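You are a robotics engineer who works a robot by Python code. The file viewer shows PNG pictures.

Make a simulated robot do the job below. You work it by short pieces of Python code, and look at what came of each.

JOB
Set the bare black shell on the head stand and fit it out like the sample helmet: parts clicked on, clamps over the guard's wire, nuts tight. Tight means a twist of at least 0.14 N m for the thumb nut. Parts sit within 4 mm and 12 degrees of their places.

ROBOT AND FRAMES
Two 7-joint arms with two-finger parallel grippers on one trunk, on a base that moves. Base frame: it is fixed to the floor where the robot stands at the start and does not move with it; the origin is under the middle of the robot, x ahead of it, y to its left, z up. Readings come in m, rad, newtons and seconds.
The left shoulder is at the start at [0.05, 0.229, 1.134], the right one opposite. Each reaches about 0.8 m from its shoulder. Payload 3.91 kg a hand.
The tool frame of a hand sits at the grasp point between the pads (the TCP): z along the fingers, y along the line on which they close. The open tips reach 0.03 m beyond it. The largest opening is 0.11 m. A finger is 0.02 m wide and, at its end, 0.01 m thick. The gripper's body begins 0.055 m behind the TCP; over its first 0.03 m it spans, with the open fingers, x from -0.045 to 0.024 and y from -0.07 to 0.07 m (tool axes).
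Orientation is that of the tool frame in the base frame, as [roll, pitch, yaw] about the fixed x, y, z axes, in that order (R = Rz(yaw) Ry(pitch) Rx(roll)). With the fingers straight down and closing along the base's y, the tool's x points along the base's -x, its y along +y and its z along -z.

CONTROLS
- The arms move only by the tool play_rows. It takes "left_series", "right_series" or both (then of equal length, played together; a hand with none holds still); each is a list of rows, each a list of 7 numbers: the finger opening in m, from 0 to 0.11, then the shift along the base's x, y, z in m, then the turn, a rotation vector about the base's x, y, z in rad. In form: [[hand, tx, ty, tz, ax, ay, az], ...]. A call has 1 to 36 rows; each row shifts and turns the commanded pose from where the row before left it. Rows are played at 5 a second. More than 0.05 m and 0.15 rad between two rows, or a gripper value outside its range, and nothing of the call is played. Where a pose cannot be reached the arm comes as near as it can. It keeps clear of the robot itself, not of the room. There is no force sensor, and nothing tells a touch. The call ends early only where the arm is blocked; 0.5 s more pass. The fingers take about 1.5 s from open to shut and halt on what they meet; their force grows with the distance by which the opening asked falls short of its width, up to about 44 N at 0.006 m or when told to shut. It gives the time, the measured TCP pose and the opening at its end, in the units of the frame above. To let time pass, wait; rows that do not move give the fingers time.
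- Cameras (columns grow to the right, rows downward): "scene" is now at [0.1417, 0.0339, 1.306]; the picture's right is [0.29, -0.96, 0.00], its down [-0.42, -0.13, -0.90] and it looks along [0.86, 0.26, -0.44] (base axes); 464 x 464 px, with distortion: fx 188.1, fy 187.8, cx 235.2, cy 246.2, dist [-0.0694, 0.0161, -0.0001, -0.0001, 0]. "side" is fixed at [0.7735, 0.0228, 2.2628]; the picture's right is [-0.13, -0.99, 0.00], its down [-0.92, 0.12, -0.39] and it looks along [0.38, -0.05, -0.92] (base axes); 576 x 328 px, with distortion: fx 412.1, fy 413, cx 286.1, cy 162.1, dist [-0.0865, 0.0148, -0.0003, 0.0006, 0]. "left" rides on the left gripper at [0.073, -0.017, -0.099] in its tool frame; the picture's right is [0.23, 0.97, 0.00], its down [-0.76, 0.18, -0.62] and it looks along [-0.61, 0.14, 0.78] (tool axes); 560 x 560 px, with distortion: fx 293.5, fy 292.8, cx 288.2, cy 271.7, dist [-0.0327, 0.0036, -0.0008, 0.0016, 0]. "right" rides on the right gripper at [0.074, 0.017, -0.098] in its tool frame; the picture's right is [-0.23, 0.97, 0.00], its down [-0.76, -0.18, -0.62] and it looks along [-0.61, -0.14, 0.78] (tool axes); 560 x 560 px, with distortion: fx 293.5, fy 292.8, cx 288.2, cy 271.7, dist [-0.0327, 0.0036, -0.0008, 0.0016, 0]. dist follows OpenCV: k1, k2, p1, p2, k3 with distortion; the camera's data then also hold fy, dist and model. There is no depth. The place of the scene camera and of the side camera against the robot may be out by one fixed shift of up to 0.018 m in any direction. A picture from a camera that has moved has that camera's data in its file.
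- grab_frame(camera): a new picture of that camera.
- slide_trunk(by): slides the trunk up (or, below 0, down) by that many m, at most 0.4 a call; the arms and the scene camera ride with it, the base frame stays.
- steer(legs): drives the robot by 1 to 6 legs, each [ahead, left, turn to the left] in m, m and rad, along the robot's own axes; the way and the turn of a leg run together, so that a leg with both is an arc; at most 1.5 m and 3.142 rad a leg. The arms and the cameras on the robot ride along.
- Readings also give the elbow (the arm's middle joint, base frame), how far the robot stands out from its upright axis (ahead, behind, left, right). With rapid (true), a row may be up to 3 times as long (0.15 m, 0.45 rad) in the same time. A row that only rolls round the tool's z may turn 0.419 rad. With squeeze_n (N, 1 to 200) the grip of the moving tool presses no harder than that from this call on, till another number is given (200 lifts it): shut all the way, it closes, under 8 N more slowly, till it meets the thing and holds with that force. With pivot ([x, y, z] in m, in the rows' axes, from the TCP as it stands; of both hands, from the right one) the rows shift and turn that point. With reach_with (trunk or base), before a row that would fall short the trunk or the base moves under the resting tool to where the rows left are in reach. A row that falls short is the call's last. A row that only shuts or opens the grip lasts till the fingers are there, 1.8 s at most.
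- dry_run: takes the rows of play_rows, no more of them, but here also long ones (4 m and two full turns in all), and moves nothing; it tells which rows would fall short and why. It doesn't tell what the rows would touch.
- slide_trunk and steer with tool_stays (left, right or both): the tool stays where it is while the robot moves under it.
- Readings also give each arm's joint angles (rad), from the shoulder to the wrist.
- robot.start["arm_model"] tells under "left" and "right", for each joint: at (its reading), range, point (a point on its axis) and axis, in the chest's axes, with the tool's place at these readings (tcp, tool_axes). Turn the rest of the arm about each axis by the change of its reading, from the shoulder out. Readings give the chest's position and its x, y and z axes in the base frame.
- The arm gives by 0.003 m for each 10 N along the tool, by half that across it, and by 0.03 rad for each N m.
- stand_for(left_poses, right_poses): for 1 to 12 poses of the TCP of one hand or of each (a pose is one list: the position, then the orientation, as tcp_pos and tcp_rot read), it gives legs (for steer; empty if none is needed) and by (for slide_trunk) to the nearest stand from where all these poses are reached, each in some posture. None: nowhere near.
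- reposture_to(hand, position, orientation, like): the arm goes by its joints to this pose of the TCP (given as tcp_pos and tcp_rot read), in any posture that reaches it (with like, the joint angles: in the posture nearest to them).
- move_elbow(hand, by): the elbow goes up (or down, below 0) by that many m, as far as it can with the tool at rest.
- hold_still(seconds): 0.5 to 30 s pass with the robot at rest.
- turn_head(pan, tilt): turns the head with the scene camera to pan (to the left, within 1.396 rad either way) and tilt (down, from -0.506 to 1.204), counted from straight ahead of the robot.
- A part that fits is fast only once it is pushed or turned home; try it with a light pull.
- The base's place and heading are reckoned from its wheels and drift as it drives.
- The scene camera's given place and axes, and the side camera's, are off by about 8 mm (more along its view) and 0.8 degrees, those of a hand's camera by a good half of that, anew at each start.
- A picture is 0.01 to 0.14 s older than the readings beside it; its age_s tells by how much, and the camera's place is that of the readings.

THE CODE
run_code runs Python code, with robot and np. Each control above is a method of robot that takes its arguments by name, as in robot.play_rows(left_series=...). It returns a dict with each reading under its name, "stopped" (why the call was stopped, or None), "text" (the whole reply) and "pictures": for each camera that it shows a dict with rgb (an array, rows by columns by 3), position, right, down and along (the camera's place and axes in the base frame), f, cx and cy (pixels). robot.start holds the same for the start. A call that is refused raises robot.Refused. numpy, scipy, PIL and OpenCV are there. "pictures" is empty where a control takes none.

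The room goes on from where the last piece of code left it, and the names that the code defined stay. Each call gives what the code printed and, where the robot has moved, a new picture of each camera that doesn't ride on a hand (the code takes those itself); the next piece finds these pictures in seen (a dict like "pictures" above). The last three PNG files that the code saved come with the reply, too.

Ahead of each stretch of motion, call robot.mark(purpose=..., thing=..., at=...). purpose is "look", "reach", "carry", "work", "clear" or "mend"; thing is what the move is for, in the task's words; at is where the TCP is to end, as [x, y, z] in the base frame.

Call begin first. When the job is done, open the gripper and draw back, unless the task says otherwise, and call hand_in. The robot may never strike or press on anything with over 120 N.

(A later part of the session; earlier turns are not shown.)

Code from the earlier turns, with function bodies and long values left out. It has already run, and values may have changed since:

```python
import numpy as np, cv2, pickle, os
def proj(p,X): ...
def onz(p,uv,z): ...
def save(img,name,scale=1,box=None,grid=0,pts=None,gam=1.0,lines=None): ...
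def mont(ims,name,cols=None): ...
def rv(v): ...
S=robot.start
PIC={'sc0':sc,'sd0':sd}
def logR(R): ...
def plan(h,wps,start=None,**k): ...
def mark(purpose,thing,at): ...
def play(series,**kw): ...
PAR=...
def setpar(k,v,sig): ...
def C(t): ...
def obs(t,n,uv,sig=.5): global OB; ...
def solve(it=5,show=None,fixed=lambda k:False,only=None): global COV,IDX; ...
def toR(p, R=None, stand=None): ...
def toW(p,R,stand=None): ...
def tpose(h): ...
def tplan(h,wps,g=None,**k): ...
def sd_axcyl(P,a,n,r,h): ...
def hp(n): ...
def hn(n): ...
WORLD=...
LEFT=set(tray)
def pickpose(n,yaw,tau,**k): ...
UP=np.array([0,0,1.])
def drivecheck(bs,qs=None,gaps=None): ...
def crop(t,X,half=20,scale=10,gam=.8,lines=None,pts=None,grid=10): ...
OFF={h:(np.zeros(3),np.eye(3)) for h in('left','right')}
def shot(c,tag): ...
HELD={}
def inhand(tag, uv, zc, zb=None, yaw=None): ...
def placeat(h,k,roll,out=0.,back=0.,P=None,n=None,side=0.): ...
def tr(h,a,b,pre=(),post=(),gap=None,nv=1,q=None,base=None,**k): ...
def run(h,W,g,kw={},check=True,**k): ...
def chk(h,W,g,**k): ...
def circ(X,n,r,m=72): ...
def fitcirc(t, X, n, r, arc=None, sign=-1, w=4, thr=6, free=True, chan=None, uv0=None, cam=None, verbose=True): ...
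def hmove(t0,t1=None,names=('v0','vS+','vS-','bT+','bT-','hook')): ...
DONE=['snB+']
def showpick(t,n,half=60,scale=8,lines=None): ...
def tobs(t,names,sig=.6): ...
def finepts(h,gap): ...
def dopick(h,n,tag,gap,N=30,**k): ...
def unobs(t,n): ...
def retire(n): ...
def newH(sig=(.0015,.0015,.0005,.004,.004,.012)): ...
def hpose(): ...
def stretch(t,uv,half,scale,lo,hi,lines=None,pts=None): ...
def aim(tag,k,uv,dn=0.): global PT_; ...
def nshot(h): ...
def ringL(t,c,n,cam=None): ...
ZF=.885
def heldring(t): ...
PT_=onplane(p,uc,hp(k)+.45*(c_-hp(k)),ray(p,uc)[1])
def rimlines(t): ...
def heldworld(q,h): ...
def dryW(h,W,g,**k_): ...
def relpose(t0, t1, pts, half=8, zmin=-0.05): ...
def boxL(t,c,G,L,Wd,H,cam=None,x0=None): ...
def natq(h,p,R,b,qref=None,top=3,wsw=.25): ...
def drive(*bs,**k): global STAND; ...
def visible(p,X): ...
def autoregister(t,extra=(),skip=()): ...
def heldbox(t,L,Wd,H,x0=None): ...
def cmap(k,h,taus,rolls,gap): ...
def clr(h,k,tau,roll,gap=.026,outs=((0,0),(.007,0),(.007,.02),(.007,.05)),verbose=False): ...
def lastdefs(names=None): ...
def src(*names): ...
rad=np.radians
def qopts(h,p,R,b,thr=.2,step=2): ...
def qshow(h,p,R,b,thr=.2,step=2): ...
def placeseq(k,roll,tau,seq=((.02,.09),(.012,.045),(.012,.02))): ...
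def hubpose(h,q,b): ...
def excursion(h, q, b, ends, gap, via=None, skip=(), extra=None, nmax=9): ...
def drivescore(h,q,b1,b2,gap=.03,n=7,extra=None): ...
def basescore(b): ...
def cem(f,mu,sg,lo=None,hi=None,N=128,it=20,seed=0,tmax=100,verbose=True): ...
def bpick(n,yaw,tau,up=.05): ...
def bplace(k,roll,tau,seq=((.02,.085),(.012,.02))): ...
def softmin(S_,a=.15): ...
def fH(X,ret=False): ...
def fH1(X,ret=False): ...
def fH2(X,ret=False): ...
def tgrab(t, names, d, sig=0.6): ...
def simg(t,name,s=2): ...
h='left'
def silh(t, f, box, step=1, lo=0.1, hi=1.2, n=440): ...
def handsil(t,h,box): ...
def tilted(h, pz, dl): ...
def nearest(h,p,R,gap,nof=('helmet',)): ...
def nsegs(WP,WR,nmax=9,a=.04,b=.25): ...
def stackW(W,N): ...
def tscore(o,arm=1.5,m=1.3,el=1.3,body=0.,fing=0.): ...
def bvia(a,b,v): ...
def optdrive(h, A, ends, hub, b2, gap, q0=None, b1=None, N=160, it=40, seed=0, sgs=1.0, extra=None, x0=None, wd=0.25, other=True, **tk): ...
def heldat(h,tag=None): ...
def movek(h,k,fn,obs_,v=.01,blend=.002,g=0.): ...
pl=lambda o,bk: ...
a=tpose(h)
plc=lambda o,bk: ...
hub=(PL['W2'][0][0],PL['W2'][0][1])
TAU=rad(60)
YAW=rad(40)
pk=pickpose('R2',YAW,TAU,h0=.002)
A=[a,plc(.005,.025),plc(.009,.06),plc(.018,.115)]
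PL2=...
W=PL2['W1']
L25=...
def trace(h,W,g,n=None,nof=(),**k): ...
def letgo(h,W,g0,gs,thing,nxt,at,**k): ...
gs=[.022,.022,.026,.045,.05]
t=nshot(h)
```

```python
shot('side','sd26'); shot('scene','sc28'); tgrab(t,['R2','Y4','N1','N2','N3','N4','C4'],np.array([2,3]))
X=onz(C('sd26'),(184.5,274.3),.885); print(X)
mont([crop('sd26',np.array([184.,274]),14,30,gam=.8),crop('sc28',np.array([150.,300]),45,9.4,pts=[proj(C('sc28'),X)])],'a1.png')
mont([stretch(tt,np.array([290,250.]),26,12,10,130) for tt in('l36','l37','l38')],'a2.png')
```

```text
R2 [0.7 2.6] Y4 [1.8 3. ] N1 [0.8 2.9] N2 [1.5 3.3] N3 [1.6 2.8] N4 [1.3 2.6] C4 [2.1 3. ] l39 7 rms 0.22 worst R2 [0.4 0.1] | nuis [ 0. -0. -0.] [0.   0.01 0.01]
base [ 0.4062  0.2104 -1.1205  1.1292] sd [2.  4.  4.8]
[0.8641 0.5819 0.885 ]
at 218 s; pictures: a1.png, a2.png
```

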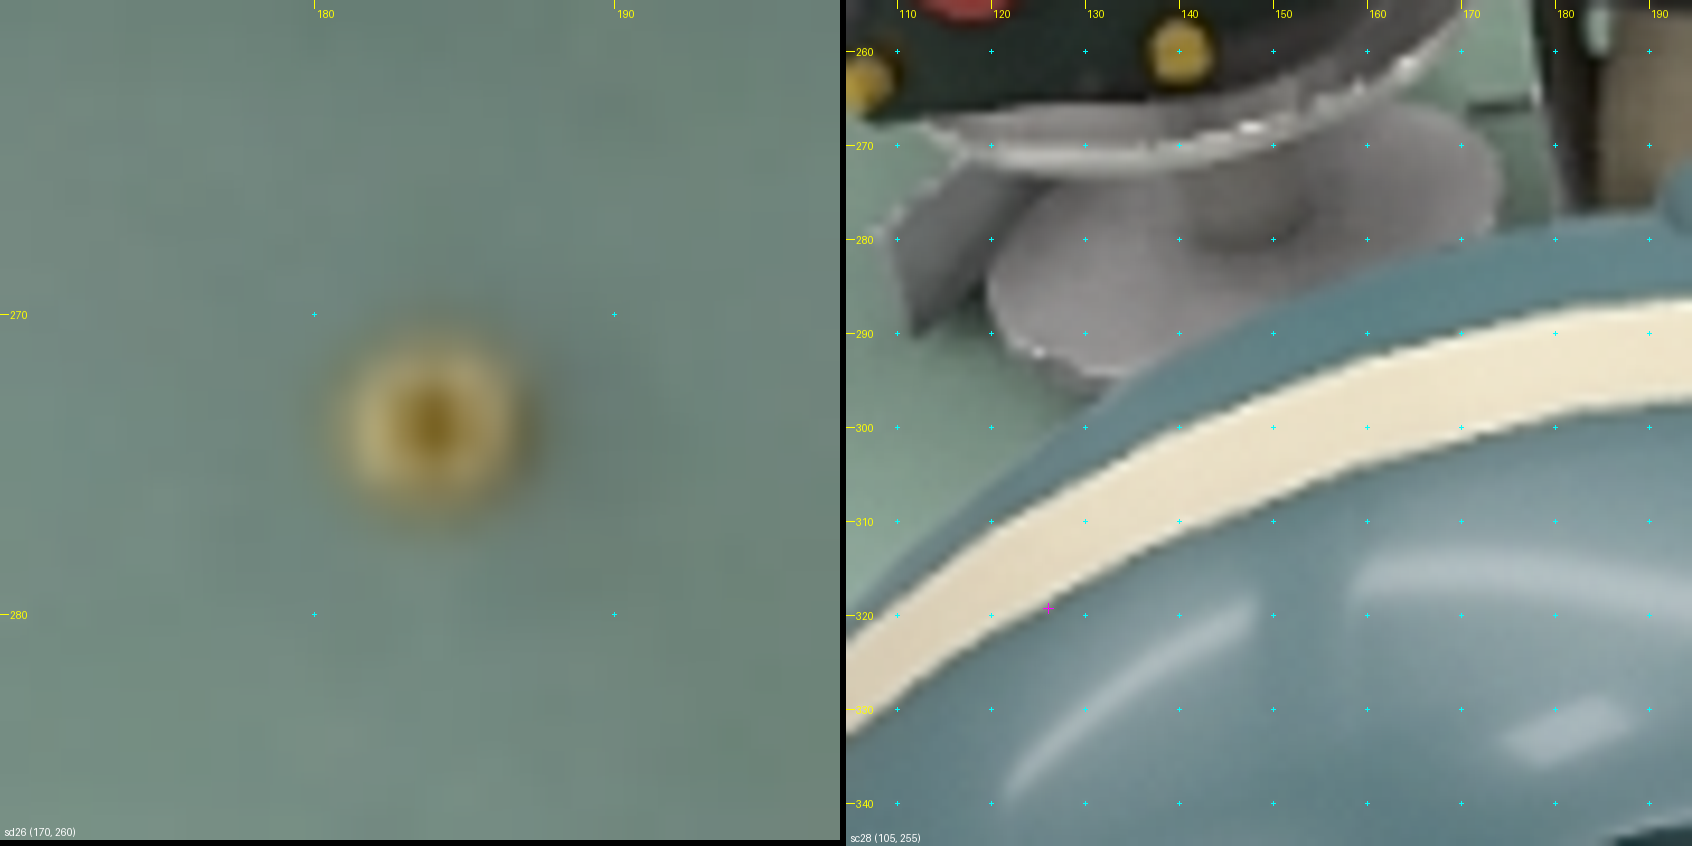

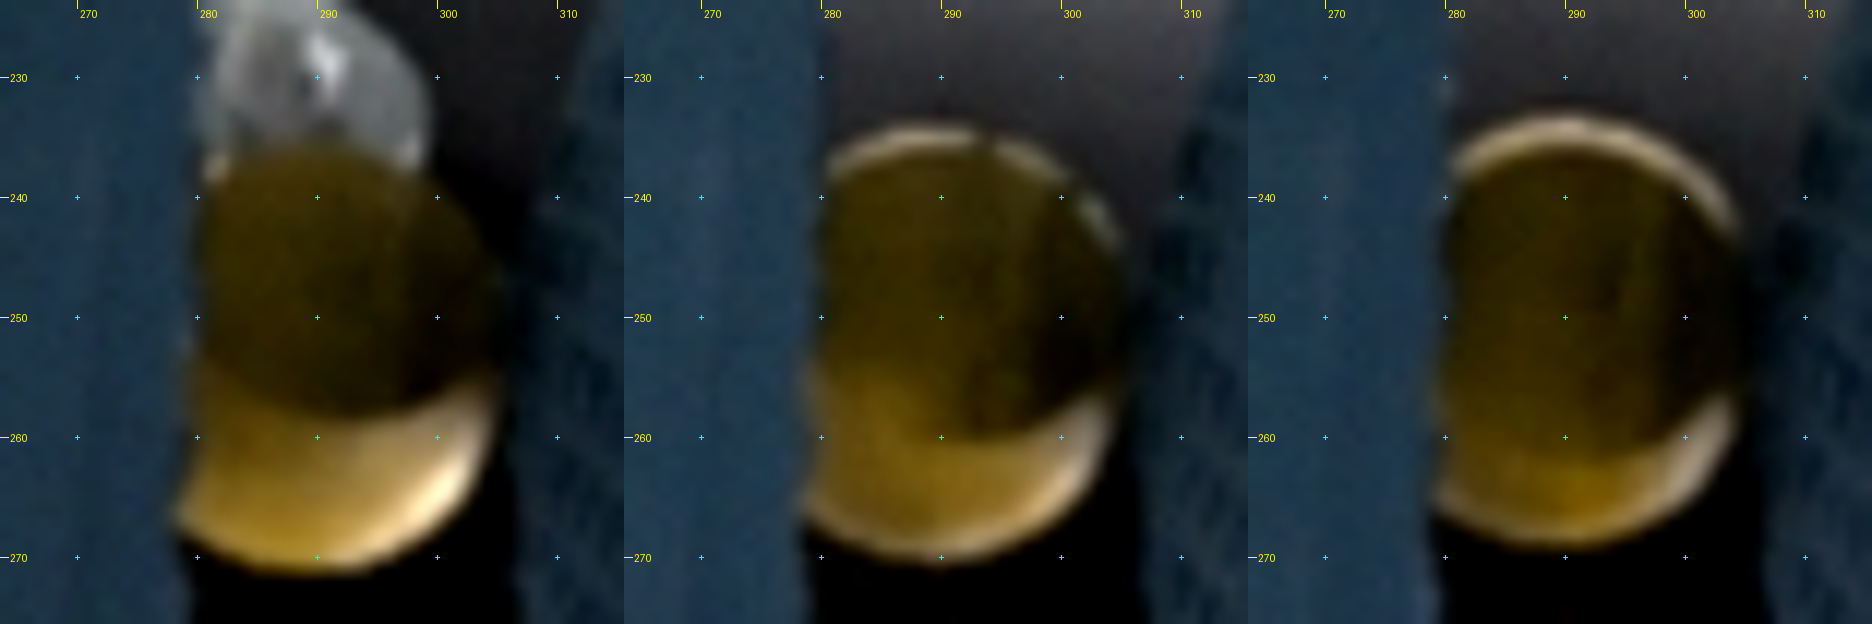

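```python
DONE.remove('snB-'); FALLEN=X.copy()
def sdring(P): return sd_axcyl(P,hp('ear-'),hn('ear-'),.019,.0115)
def sdsnF(P): return sd_axcyl(P,hp('snF-'),hn('snF-'),.0085,.012)
F_=finepts(h,.026)
for ro in (88,92):
  for dl in (4,6.5):
    print(ro,dl,[(o,bk,[round(float((f(p+F_[:,:3]@R.T)-F_[:,3]).min())*1e3,1) for f in(sdring,sdsnF)]) for o,bk in((0,0),(.008,.024),(.008,.05),(.012,.1)) for p,R in[tilted(h,placeat(h,'snB-',rad(ro),o,bk),rad(dl))]])
```

```text
88 4 [(0, 0, [16.7, 16.1]), (0.008, 0.024, [15.6, 18.6]), (0.008, 0.05, [9.8, 34.2]), (0.012, 0.1, [34.7, 27.9])]
88 6.5 [(0, 0, [15.2, 11.4]), (0.008, 0.024, [14.9, 14.9]), (0.008, 0.05, [9.9, 31.4]), (0.012, 0.1, [34.9, 28.0])]
92 4 [(0, 0, [17.0, 17.1]), (0.008, 0.024, [15.7, 20.0]), (0.008, 0.05, [8.8, 37.0]), (0.012, 0.1, [32.6, 27.5])]
92 6.5 [(0, 0, [15.4, 12.6]), (0.008, 0.024, [14.9, 16.6]), (0.008, 0.05, [8.9, 34.2]), (0.012, 0.1, [32.8, 27.6])]
at 218 s; pictures: none, as the robot has not moved
```

```python
TAU=rad(60); YAW=rad(40); pk=pickpose('R2',YAW,TAU,h0=.002); hov=(pk[0]+UP*.03,pk[1]); a=tpose(h)
W,qe,s=tr(h,a,hov,[],[(pk[0]+UP*.07,pk[1])],gap=.05,nv=1,near=[3]); r=chk(h,W,.05); trace(h,W,.05)
if s>.9:
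    mark('reach','red ear ring',toR(pk[0])); run(h,W,.05); t=nshot(h); print(t); tobs(t,['R2','N1']); showpick(t,'R2',lines=rimlines(t))
```

```text
1.00 m 1.73 arm 2.75 self 4.65 body 2.00 fing 3.36 err 1.48 el 1.61 rows 9 q [1.23 0.26 1.33 0.89 1.2  0.88 1.02]
left 11 rows margin 0.52 (j2) err 0.000 0.00 clear 0.068 self 0.058 hand 0.038 table row 10 q [1.22 0.26 1.33 0.89 1.21 0.88 1.01]
0 [1.184 0.241 1.273] {}
1 [1.194 0.229 1.236] {}
2 [1.205 0.216 1.2  ] {}
3 [1.216 0.203 1.164] {}
4 [1.227 0.191 1.127] {}
5 [1.237 0.178 1.091] {}
6 [1.248 0.166 1.054] {}
7 [1.259 0.153 1.018] {}
8 [1.269 0.142 0.981] {}
9 [1.27  0.14  0.953] {}
10 [1.27  0.14  0.941] {'table': (39.3, [-10, 36, 30])}
left at [1.2719 0.1647 0.9434] meas-cmd mm [-1.8 -2.2  2.7] deg [-0.18  0.01 -0.03] gap 0.0495 q [1.23 0.28 1.31 0.86 1.22 0.9  1.03] elb [0.85 0.08 1.04] cz 1.1292
l40
R2 [-1.5  1.3] N1 [ 2.4 -1.8] l40 2 rms 1.42 worst N1 [-1.3  1.1] | nuis [-0.1  0.2  1. ] [-0.03 -0.04  0.02]
at 222 s; pictures: scene, side, a1.png
```

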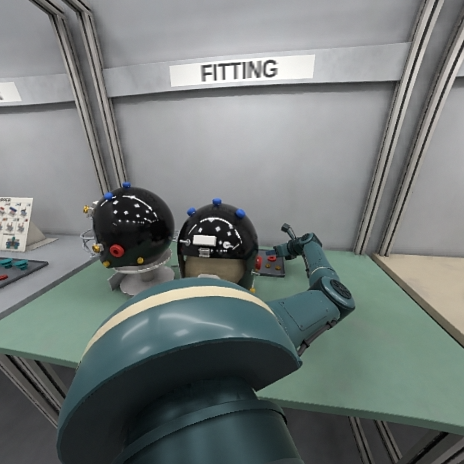

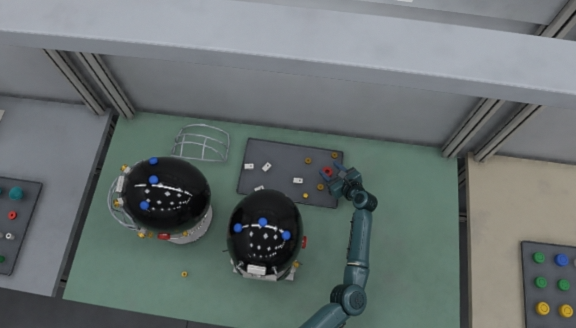

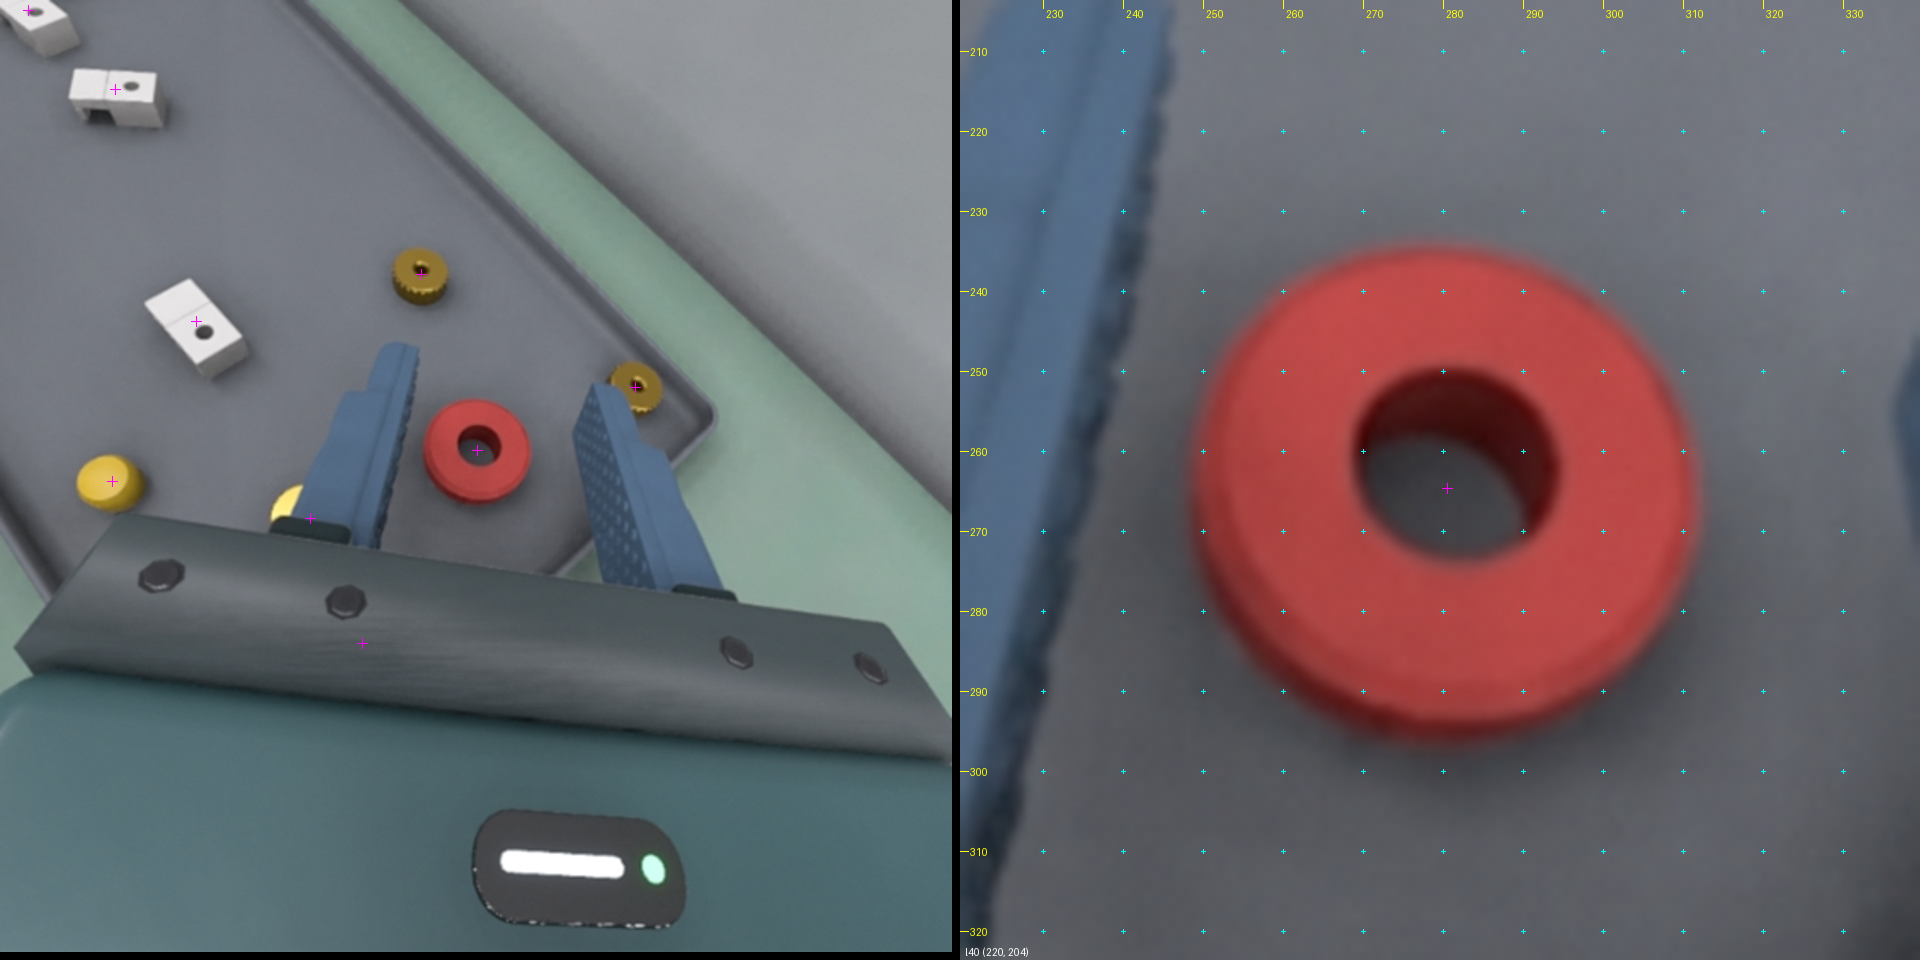

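```python
unobs(t,'N1'); tobs(t,['R2','N2','Y4']); dopick(h,'R2',t,.05,40,h0=.004); t=nshot(h); print(t); showpick(t,'R2',50,9.5)
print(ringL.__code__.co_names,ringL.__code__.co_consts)
```

```text
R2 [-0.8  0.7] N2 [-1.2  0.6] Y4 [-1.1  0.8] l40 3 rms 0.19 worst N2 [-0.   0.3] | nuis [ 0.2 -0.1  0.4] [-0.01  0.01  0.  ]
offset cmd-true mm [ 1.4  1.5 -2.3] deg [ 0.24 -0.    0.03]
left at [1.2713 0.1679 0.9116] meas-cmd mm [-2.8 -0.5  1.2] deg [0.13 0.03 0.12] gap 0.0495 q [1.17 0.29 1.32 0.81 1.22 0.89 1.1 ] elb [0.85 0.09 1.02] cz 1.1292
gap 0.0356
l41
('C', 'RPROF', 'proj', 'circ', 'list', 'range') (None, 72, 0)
at 224 s; pictures: scene, side, a1.png
```

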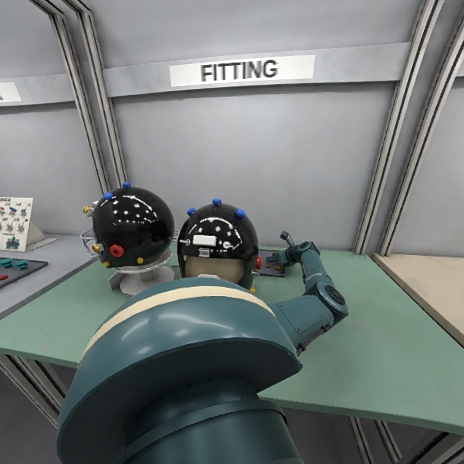

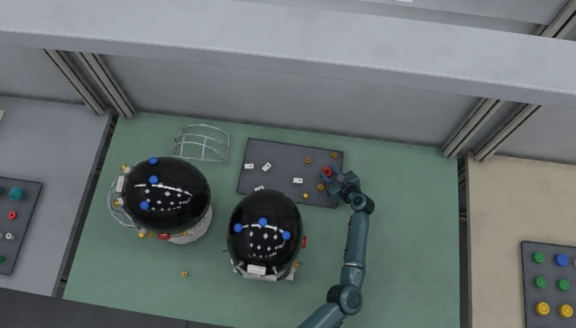

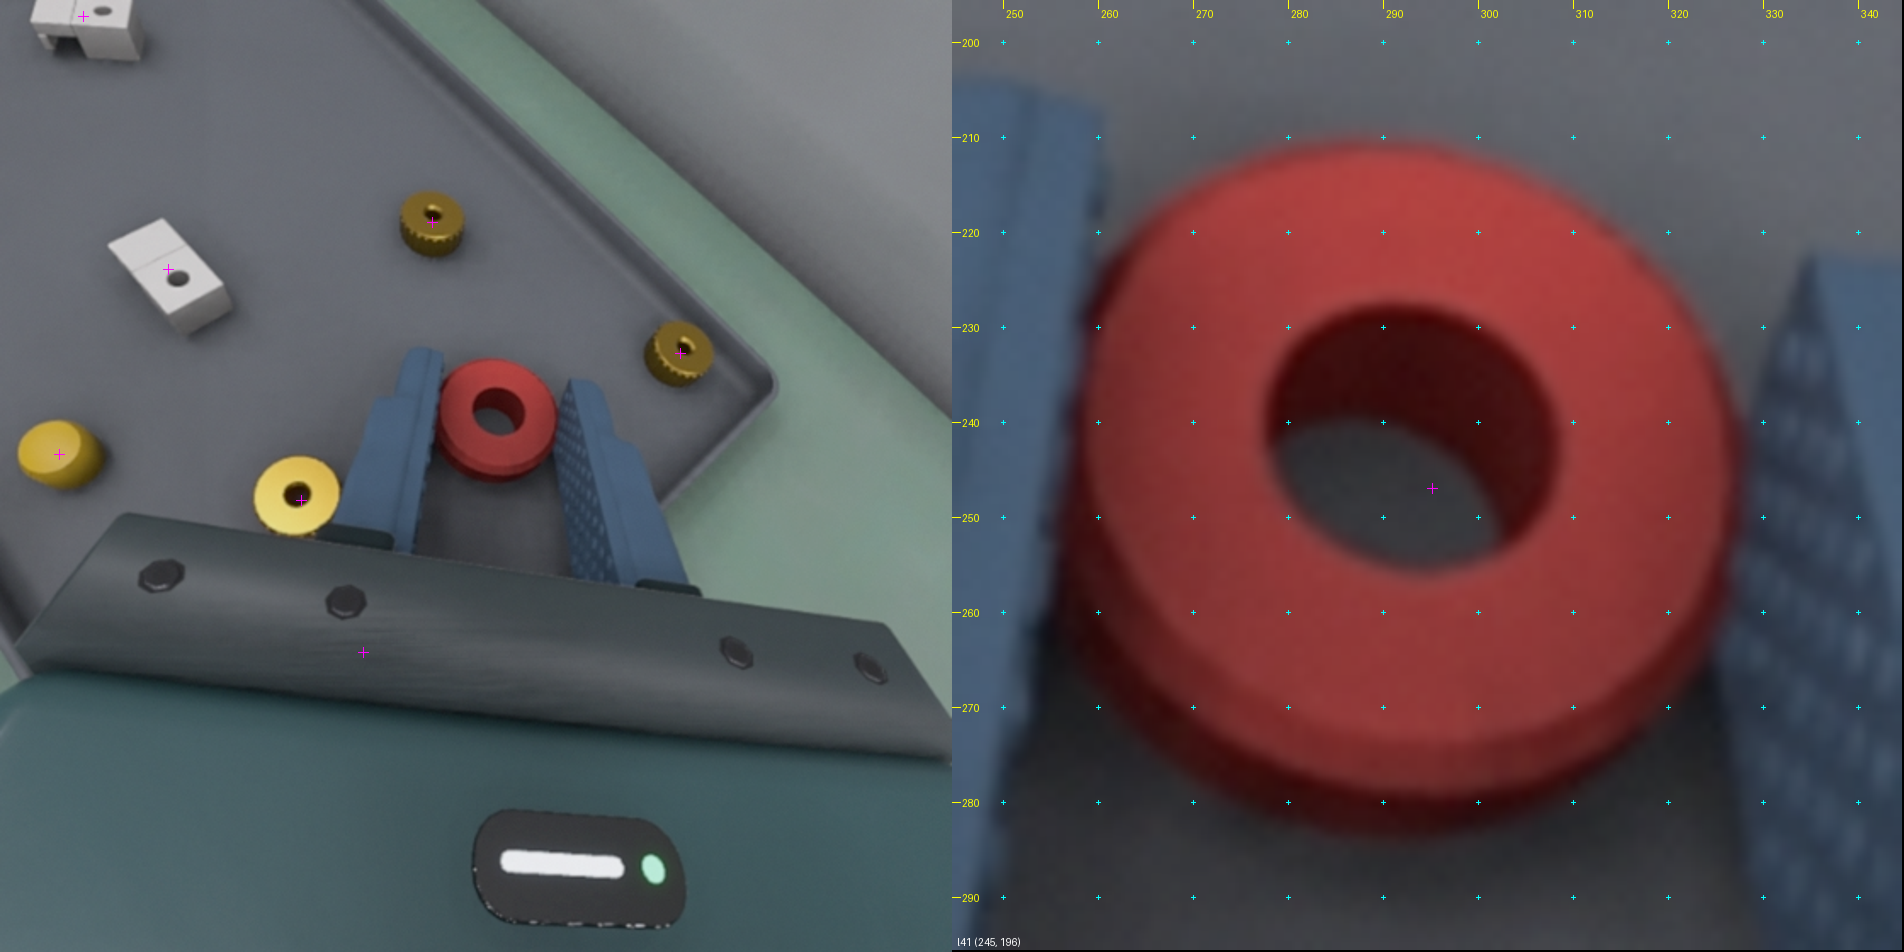

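```python
inhand(t,(293.,241.6),ZF+.0125,zb=ZF+.0025); retire('R2'); k='ear-'; ROLL=rad(98); DL=0.
pl=lambda o,bk:placeat(h,k,ROLL,o,bk)
for ro in (85,95,105):
    print(ro,[(o,bk,nearest(h,*placeat(h,k,rad(ro),o,bk),.036,nof=())) for o,bk in((0,0),(.012,0),(.012,.035),(.025,.06))])
a=tpose(h); A=[a,(a[0]+UP*.05,a[1])]; EXR=np.array([np.r_[HELD[h][0]+HELD[h][1][:,2]*.005,.019]])
PL=optdrive(h,A,[pl(.03,.07),pl(.012,.035),pl(.012,0)],PL2['W2'][0],np.array([.17,.37,-1.11]),.036,body=.2,fing=.3,extra=EXR,wd=.15)
mont([crop(t,np.array([292,245.]),50,9,lines=heldring(t))],'a1.png')
```

```text
part in tool mm [-11.2  -0.   29.1] axis [ 0.867 -0.004 -0.498]
85 [(0, 0, {'sample': (22.9, [81, -17, -108]), 'helmet': (0.9, [-10, 18, 30])}), (0.012, 0, {'sample': (19.6, [81, -17, -108]), 'helmet': (12.6, [-10, 18, 30])}), (0.012, 0.035, {'helmet': (13.9, [-10, -18, 30])}), (0.025, 0.06, {'helmet': (17.2, [-10, 18, 30])})]
95 [(0, 0, {'sample': (25.3, [81, -17, -108]), 'helmet': (0.9, [-10, 18, 30])}), (0.012, 0, {'sample': (24.6, [81, -17, -108]), 'helmet': (12.6, [-10, 18, 30])}), (0.012, 0.035, {'helmet': (14.4, [-10, -18, 30])}), (0.025, 0.06, {'helmet': (23.3, [-10, 18, 30])})]
105 [(0, 0, {'sample': (23.0, [81, -17, -108]), 'helmet': (0.8, [-10, 18, 30])}), (0.012, 0, {'sample': (19.2, [81, -17, -108]), 'helmet': (12.7, [-10, 18, 30])}), (0.012, 0.035, {'helmet': (14.8, [-10, -18, 30])}), (0.025, 0.06, {'helmet': (18.6, [-10, -18, 30])})]
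cem 40 its best 0.368
m 1.66 arm 2.00 self 4.64 body 1.15 fing 2.48 err 1.48 el 1.60 rows 9 q [ 2.32  0.16  1.29  1.64  1.7   1.14 -0.06]
m 0.43 arm 4.00 self 4.67 body 1.26 fing 0.03 err 1.49 el 3.83 rows 8 q [ 2.83  0.84  1.58  2.04  2.09  1.66 -1.02]
[1.   0.33 1.   1.   1.  ] b2 [ 0.321  0.27  -0.982  1.129] drive 0.14 hub [1.163 0.274 1.262] -> [1.061 0.438 1.262]
at 224 s; pictures: a1.png
```

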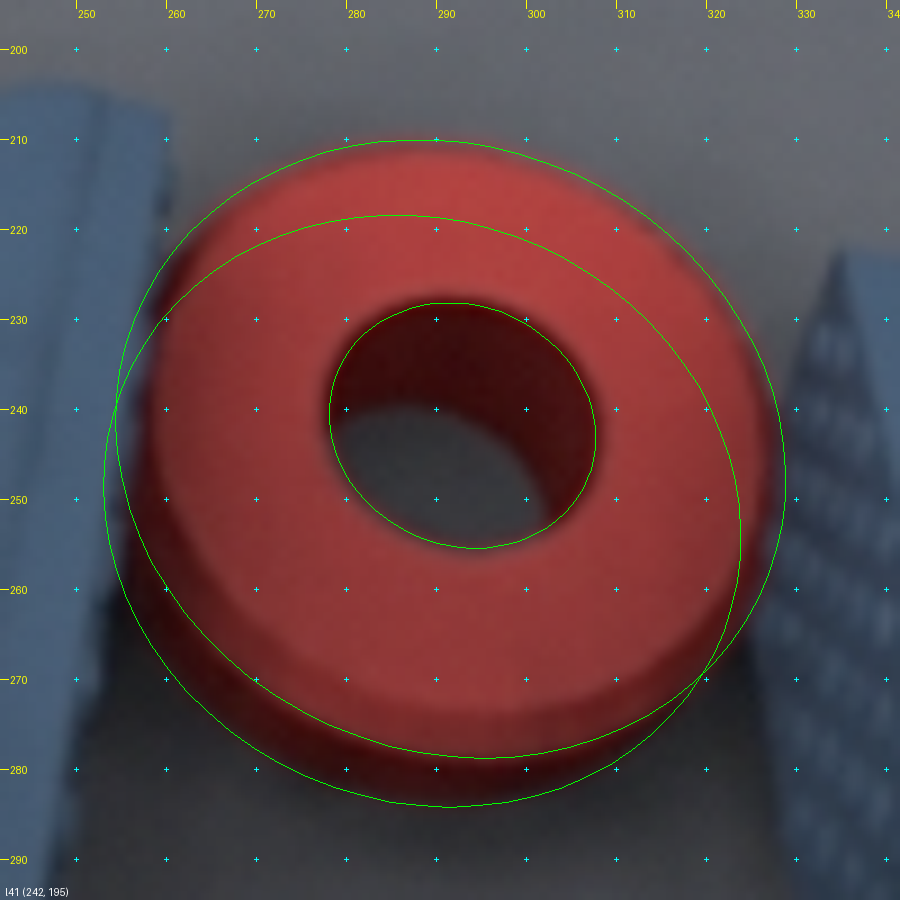

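```python
c_,F_=HELD[h]; EXR=np.array([np.r_[c_+F_@[.014*np.cos(a_),.014*np.sin(a_),.005],.006] for a_ in np.arange(8)*np.pi/4])
ROLL=rad(96)
for o,bk in((.032,.055),(.025,.03),(.014,.005)): p,R=pl(o,bk); print(o,bk,nearest(h,p,R,.036,nof=()),(WORLD['helmet'](p+EXR[:,:3]@R.T)-.006).min())
PL=optdrive(h,A,[pl(.032,.055),pl(.025,.028),pl(.014,.005)],PL2['W2'][0],np.array([.2,.35,-1.11]),.036,body=.2,fing=.3,extra=EXR,wd=.15)
```

```text
0.032 0.055 {'helmet': (30.9, [-10, 18, 30])} 0.019790124
0.025 0.03 {'helmet': (26.6, [-10, -18, 30])} 0.023896925
0.014 0.005 {'sample': (28.5, [81, -17, -108]), 'helmet': (14.5, [-10, 18, 30])} 0.0127928285
cem 40 its best 0.865
m 1.77 arm 2.00 self 4.80 body 1.80 fing 3.27 err 1.48 el 1.60 rows 9 q [2.35 0.19 1.33 1.52 1.7  1.13 0.02]
m 1.30 arm 4.46 self 4.92 body 2.12 fing 1.57 err 1.49 el 3.48 rows 7 q [ 2.55  0.84  1.91  1.76  2.38  1.46 -0.88]
[1. 1. 1. 1. 1.] b2 [ 0.196  0.354 -1.053  1.129] drive 0.27 hub [1.186 0.256 1.279] -> [0.97  0.452 1.279]
at 224 s; pictures: none, as the robot has not moved
```

```python
L25+='''
SN=['mB0','mBL','mR','mYB','mYF']
def nscene():
    i=max(int(x[2:]) for x in PIC if x.startswith('sc') and x[2:].isdigit())+1; shot('scene','sc%d'%i); return 'sc%d'%i
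def nside():
    i=max(int(x[2:]) for x in PIC if x.startswith('sd') and x[2:].isdigit())+1; shot('side','sd%d'%i); return 'sd%d'%i
def regscene(names=SN,d=(0,0)):
    t=nscene(); print(t); tgrab(t,names,np.array(d,float)); return t
'''
open('lib25.py','w').write(L25); exec(L25)
r=chk(h,PL['W1'],.036); mark('carry','red ear ring',toR(pl(0,0)[0])); run(h,PL['W1'],0.); drivecheck([PL['b2']]); drive(PL['b2']); ts=regscene(); t=nshot(h); print(t,S['left_finger_gap'])
mont([save(C(t),None,1.7,gam=.8,pts=[proj(C(t),hp(k_)) for k_ in('ear-','bS-','vS-')]+[proj(C(t),PAR['p',n]) for n in LEFT],lines=heldring(t)),crop(ts,PAR['p','mR']+[0,-.1,.03],68,7,pts=[proj(C(ts),PAR['p',n]) for n in SN]+[proj(C(ts),FALLEN)])],'a1.png')
```

```text
left 11 rows margin 0.53 (j2) err 0.000 0.00 clear 0.050 self 0.062 hand 0.023 table row 0 q [2.33 0.2  1.31 1.52 1.72 1.15 0.02]
left at [1.1855 0.2814 1.2782] meas-cmd mm [-1.2  0.1 -0.9] deg [-0.05 -0.02 -0.15] gap 0.0354 q [2.34 0.2  1.32 1.5  1.71 1.13 0.04] elb [0.8  0.13 1.34] cz 1.1288
wheel-leg 0.446  edge 0.102 | left hand 0.051 helmet arm 0.138 end [0.97 0.45 1.28] | right hand 0.155 sample arm 0.138 end [ 0.35 -0.14  1.19]
legs [[-0.225 -0.12   0.066]] base [ 0.1843  0.3607 -1.0544  1.1293] stand 10 t 228.5
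sc29
mB0 [-0.1  0.1] mBL [ 0.2 -0.3] mR [ 0.1 -0.3] mYB [-0.2 -0.4] mYF [ 0.  -0.2] sc29 5 rms 0.13 worst mBL [-0.1  0.1] | nuis [ 0.  0. -0.] [-0.01  0.   -0.  ]
base [ 0.1816  0.3599 -1.0546  1.1293] sd [5.2 7.5 9. ]
l42 0.0354
at 228 s; pictures: scene, side, a1.png
```

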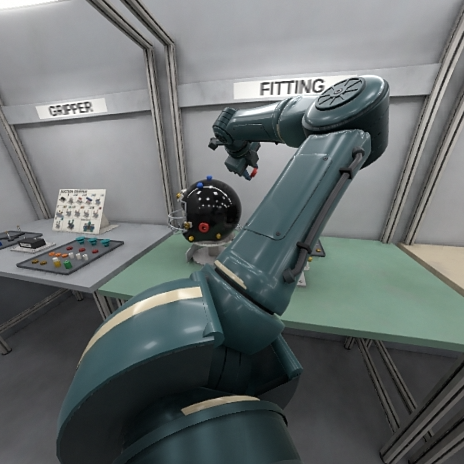

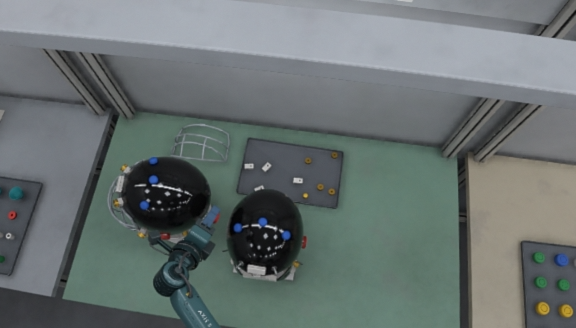

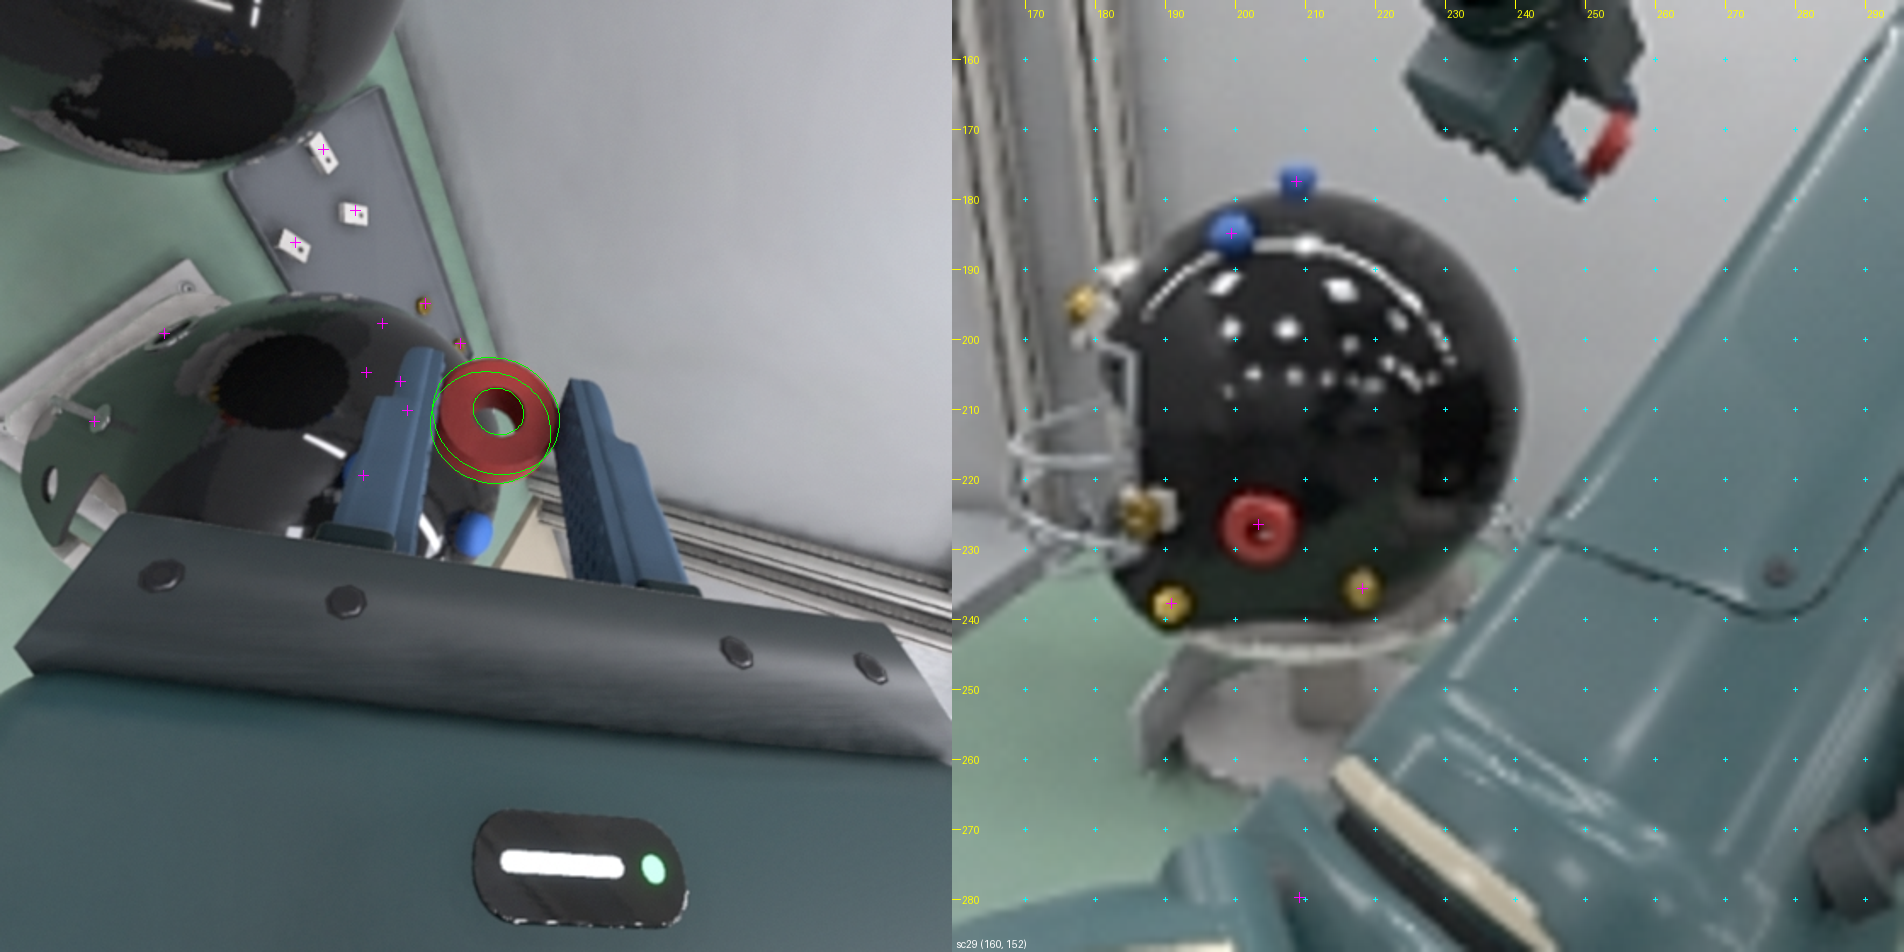

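```python
tobs(t,['C1','C2','C3','N2']); v_=PAR['obj','H'].copy(); newH(); v_[5]+=rad(-1.3); setpar(('obj','H'),v_,(.0015,.0015,.0005,.004,.004,.012)); hpose()
a=tpose(h); W,qe,s=tr(h,a,pl(.032,.055),[],[],gap=.036,nv=1,near=[2],extra=EXR); r=chk(h,W,.036); trace(h,W,.036)
if s>.8:
    run(h,W,0.); t=nshot(h); print(t); p=C(t); ks=['snB-','snF-','ear-','bS-']
    mont([save(p,None,1.7,gam=.6,pts=[proj(p,hp(k_)) for k_ in ks]),crop(t,hp(k),50,9,gam=.5,pts=[proj(p,hp(k))],lines=[proj(p,circ(hp(k),hn(k),r_)) for r_ in(.0125,.0178)])],'a1.png')
```

```text
C1 [-0.1  1.7] C2 [-0.2  2. ] C3 [-0.4  1.5] N2 [-1.3  1.3] l42 4 rms 0.39 worst N2 [0.7 0.2] | nuis [ 0.1  0.  -0.1] [ 0.01  0.04 -0.  ]
H [0.9955 0.3265 1.0747] [  0.17   0.11 179.69]
1.00 m 1.30 arm 4.57 self 4.89 body 2.67 fing 1.03 err 1.49 el 3.43 rows 6 q [ 2.49  0.82  1.83  1.85  2.37  1.62 -0.84]
left 8 rows margin 0.38 (j6) err 0.000 0.00 clear 0.114 self 0.063 hand 0.024 helmet row 5 q [ 2.48  0.81  1.83  1.85  2.38  1.62 -0.84]
0 [0.96  0.455 1.258] {}
1 [0.953 0.461 1.22 ] {}
2 [0.947 0.468 1.183] {'helmet': (33.9, [-10, -24, 30])}
3 [0.941 0.475 1.146] {'helmet': (25.3, [-10, -27, 30])}
4 [0.935 0.481 1.108] {'helmet': (24.0, [-10, -18, 30])}
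5 [0.928 0.488 1.071] {'helmet': (22.4, [-10, -28, 16])}
6 [0.924 0.492 1.044] {'helmet': (23.6, [-10, -28, 16])}
7 [0.922 0.494 1.033] {'helmet': (27.5, [-10, -18, 30])}
left at [0.9216 0.5147 1.0343] meas-cmd mm [0.7 0.1 1.2] deg [-0.15 -0.1  -0.13] gap 0.0354 q [ 2.48  0.82  1.82  1.85  2.38  1.63 -0.83] elb [0.68 0.45 1.28] cz 1.1293
l43
at 230 s; pictures: scene, side, a1.png
```

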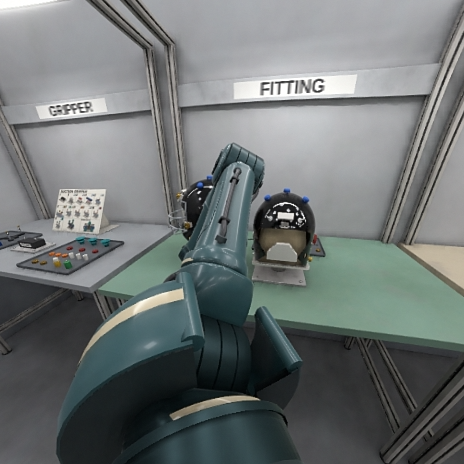

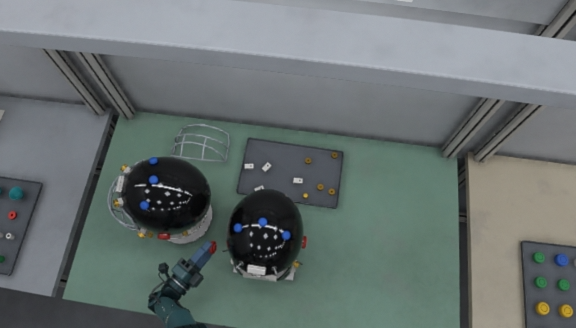

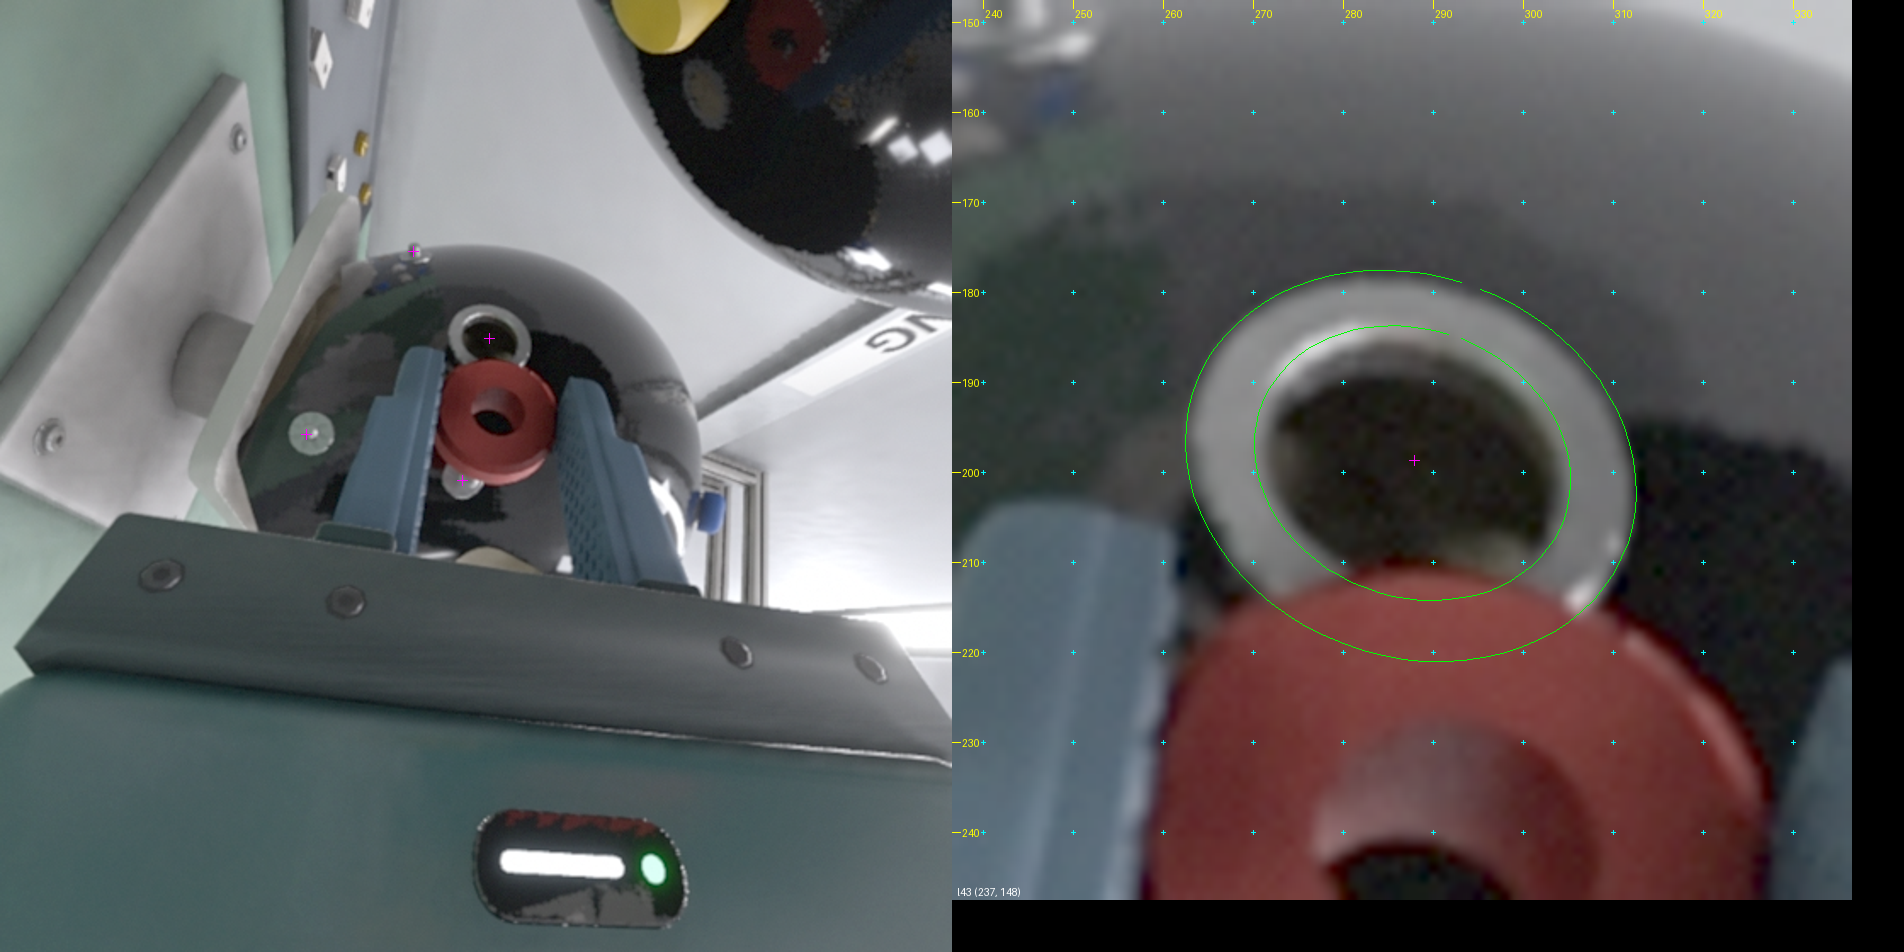

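```python
uvE,LE=fitcirc(t,hp(k),hn(k),.0178,arc=[(-30,210)],w=3,thr=3); uvF,LF=fitcirc(t,hp('snF-'),hn('snF-'),.008,w=5,thr=3); print(uvE,uvF)
p0=C('l42'); 
mont([crop('l42',hp('ear-'),22,14,gam=.6,lines=[proj(p0,circ(hp('ear-'),hn('ear-'),.0175))]),crop('l42',hp('bS-'),28,11,gam=.6,lines=[proj(p0,circ(hp('bS-'),hn('bS-'),.008))]),crop(t,hp('snB-'),22,14,gam=.6,lines=[proj(p,circ(hp('snB-'),hn('snB-'),.008))])],'a1.png')
print([kk for kk in PAR if kk[0]=='m'])
```

```text
l43 shift [0.  0.5] r 17.4 n 50 med 0.23
l43 shift [ 2.6 -1.1] r 8.0 n 72 med 0.14
[287.9476 199.2073] [182.8995 254.4998]
[('m', 'ear'), ('m', 'snB'), ('m', 'snBt'), ('m', 'snF'), ('m', 'snFt'), ('m', 'bS'), ('m', 'bSt'), ('m', 'bT'), ('m', 'bTt'), ('m', 'v0'), ('m', 'v0t'), ('m', 'vS'), ('m', 'vSt'), ('m', 'jaw'), ('m', 'notch'), ('m', 'slotS'), ('m', 'slotT'), ('m', 'hook'), ('m', 'bump'), ('m', 'pin')]
at 230 s; pictures: a1.png
```

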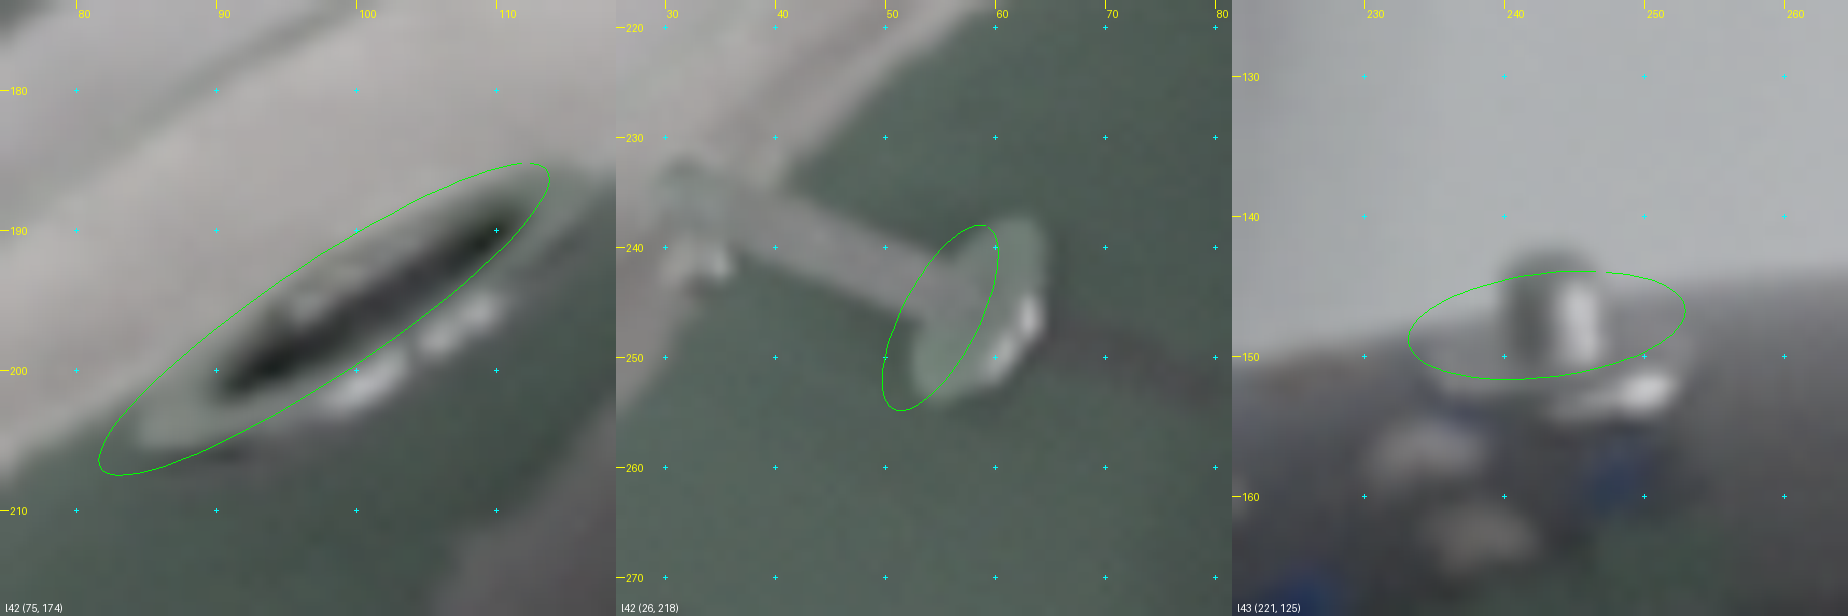

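```python
obs('l42','H:ear-',(99.6,195.4),.8); obs('l42','H:bS-',(57.8,245.6),.8); obs('l42','H:bSt-',(31.2,234.8),.8); obs(t,'H:ear-',uvE,.4); obs(t,'H:snF-',uvF,.4); obs(t,'H:snB-',(243.6,149.8),.7)
solve(3,show=('l42','l43')); hpose(); print({n:(PAR['m',n]*1e3).round(1) for n in('ear','snF','snB','bS','bSt')}); aim(t,k,uvE)
pl=lambda o,bk:placeat(h,k,ROLL,o,bk,P=PT_)
movek(h,k,pl,[(.022,.026),(.010,.002)],v=.025,blend=.01); t=nshot(h); print(t); p=C(t)
mont([save(p,None,1.7,gam=.6,pts=[proj(p,hp(k_)) for k_ in ks]),crop(t,np.array([290,250.]),55,8.5,gam=.5,pts=[proj(p,PT_)],lines=[proj(p,circ(PT_,hn(k),r_)) for r_ in(.0112,.0175)])],'a1.png')
```

```text
l42 7 rms 0.41 worst H:ear- [0.6 0.4] | nuis [0.4 0.4 0.1] [-0.04  0.07 -0.01]
l43 3 rms 0.26 worst H:snB- [ 0.  -0.4] | nuis [-0.2 -0.3 -0.7] [ 0.04 -0.01  0.  ]
H [0.9959 0.3258 1.0748] [  0.17   0.1  179.27]
{'ear': array([ -0. , 110.8, -42. ]), 'snF': array([ 60.1,  99.1, -95.9]), 'snB': array([-48.1,  87.2, -84.5]), 'bS': array([ 59.3, 101.8, -36.4]), 'bSt': array([ 66.8, 121. , -36.6])}
offset cmd-true mm [-0.4 -1.2 -0.1] deg [0.12 0.04 0.08]
aim vs model mm [-0.1 -0.  -0.1]
left at [0.9767 0.4915 1.0294] meas-cmd mm [ 1.2  2.2 -0.9] deg [-0.15  0.05 -0.19] gap 0.0354 q [ 2.44  0.84  1.96  1.66  2.41  1.46 -0.79] elb [0.68 0.45 1.27] cz 1.1292
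  part vs aim (fwd,side,out) mm [-0.8  0.5 12.2] tilt 0.2
l44
at 232 s; pictures: scene, side, a1.png
```

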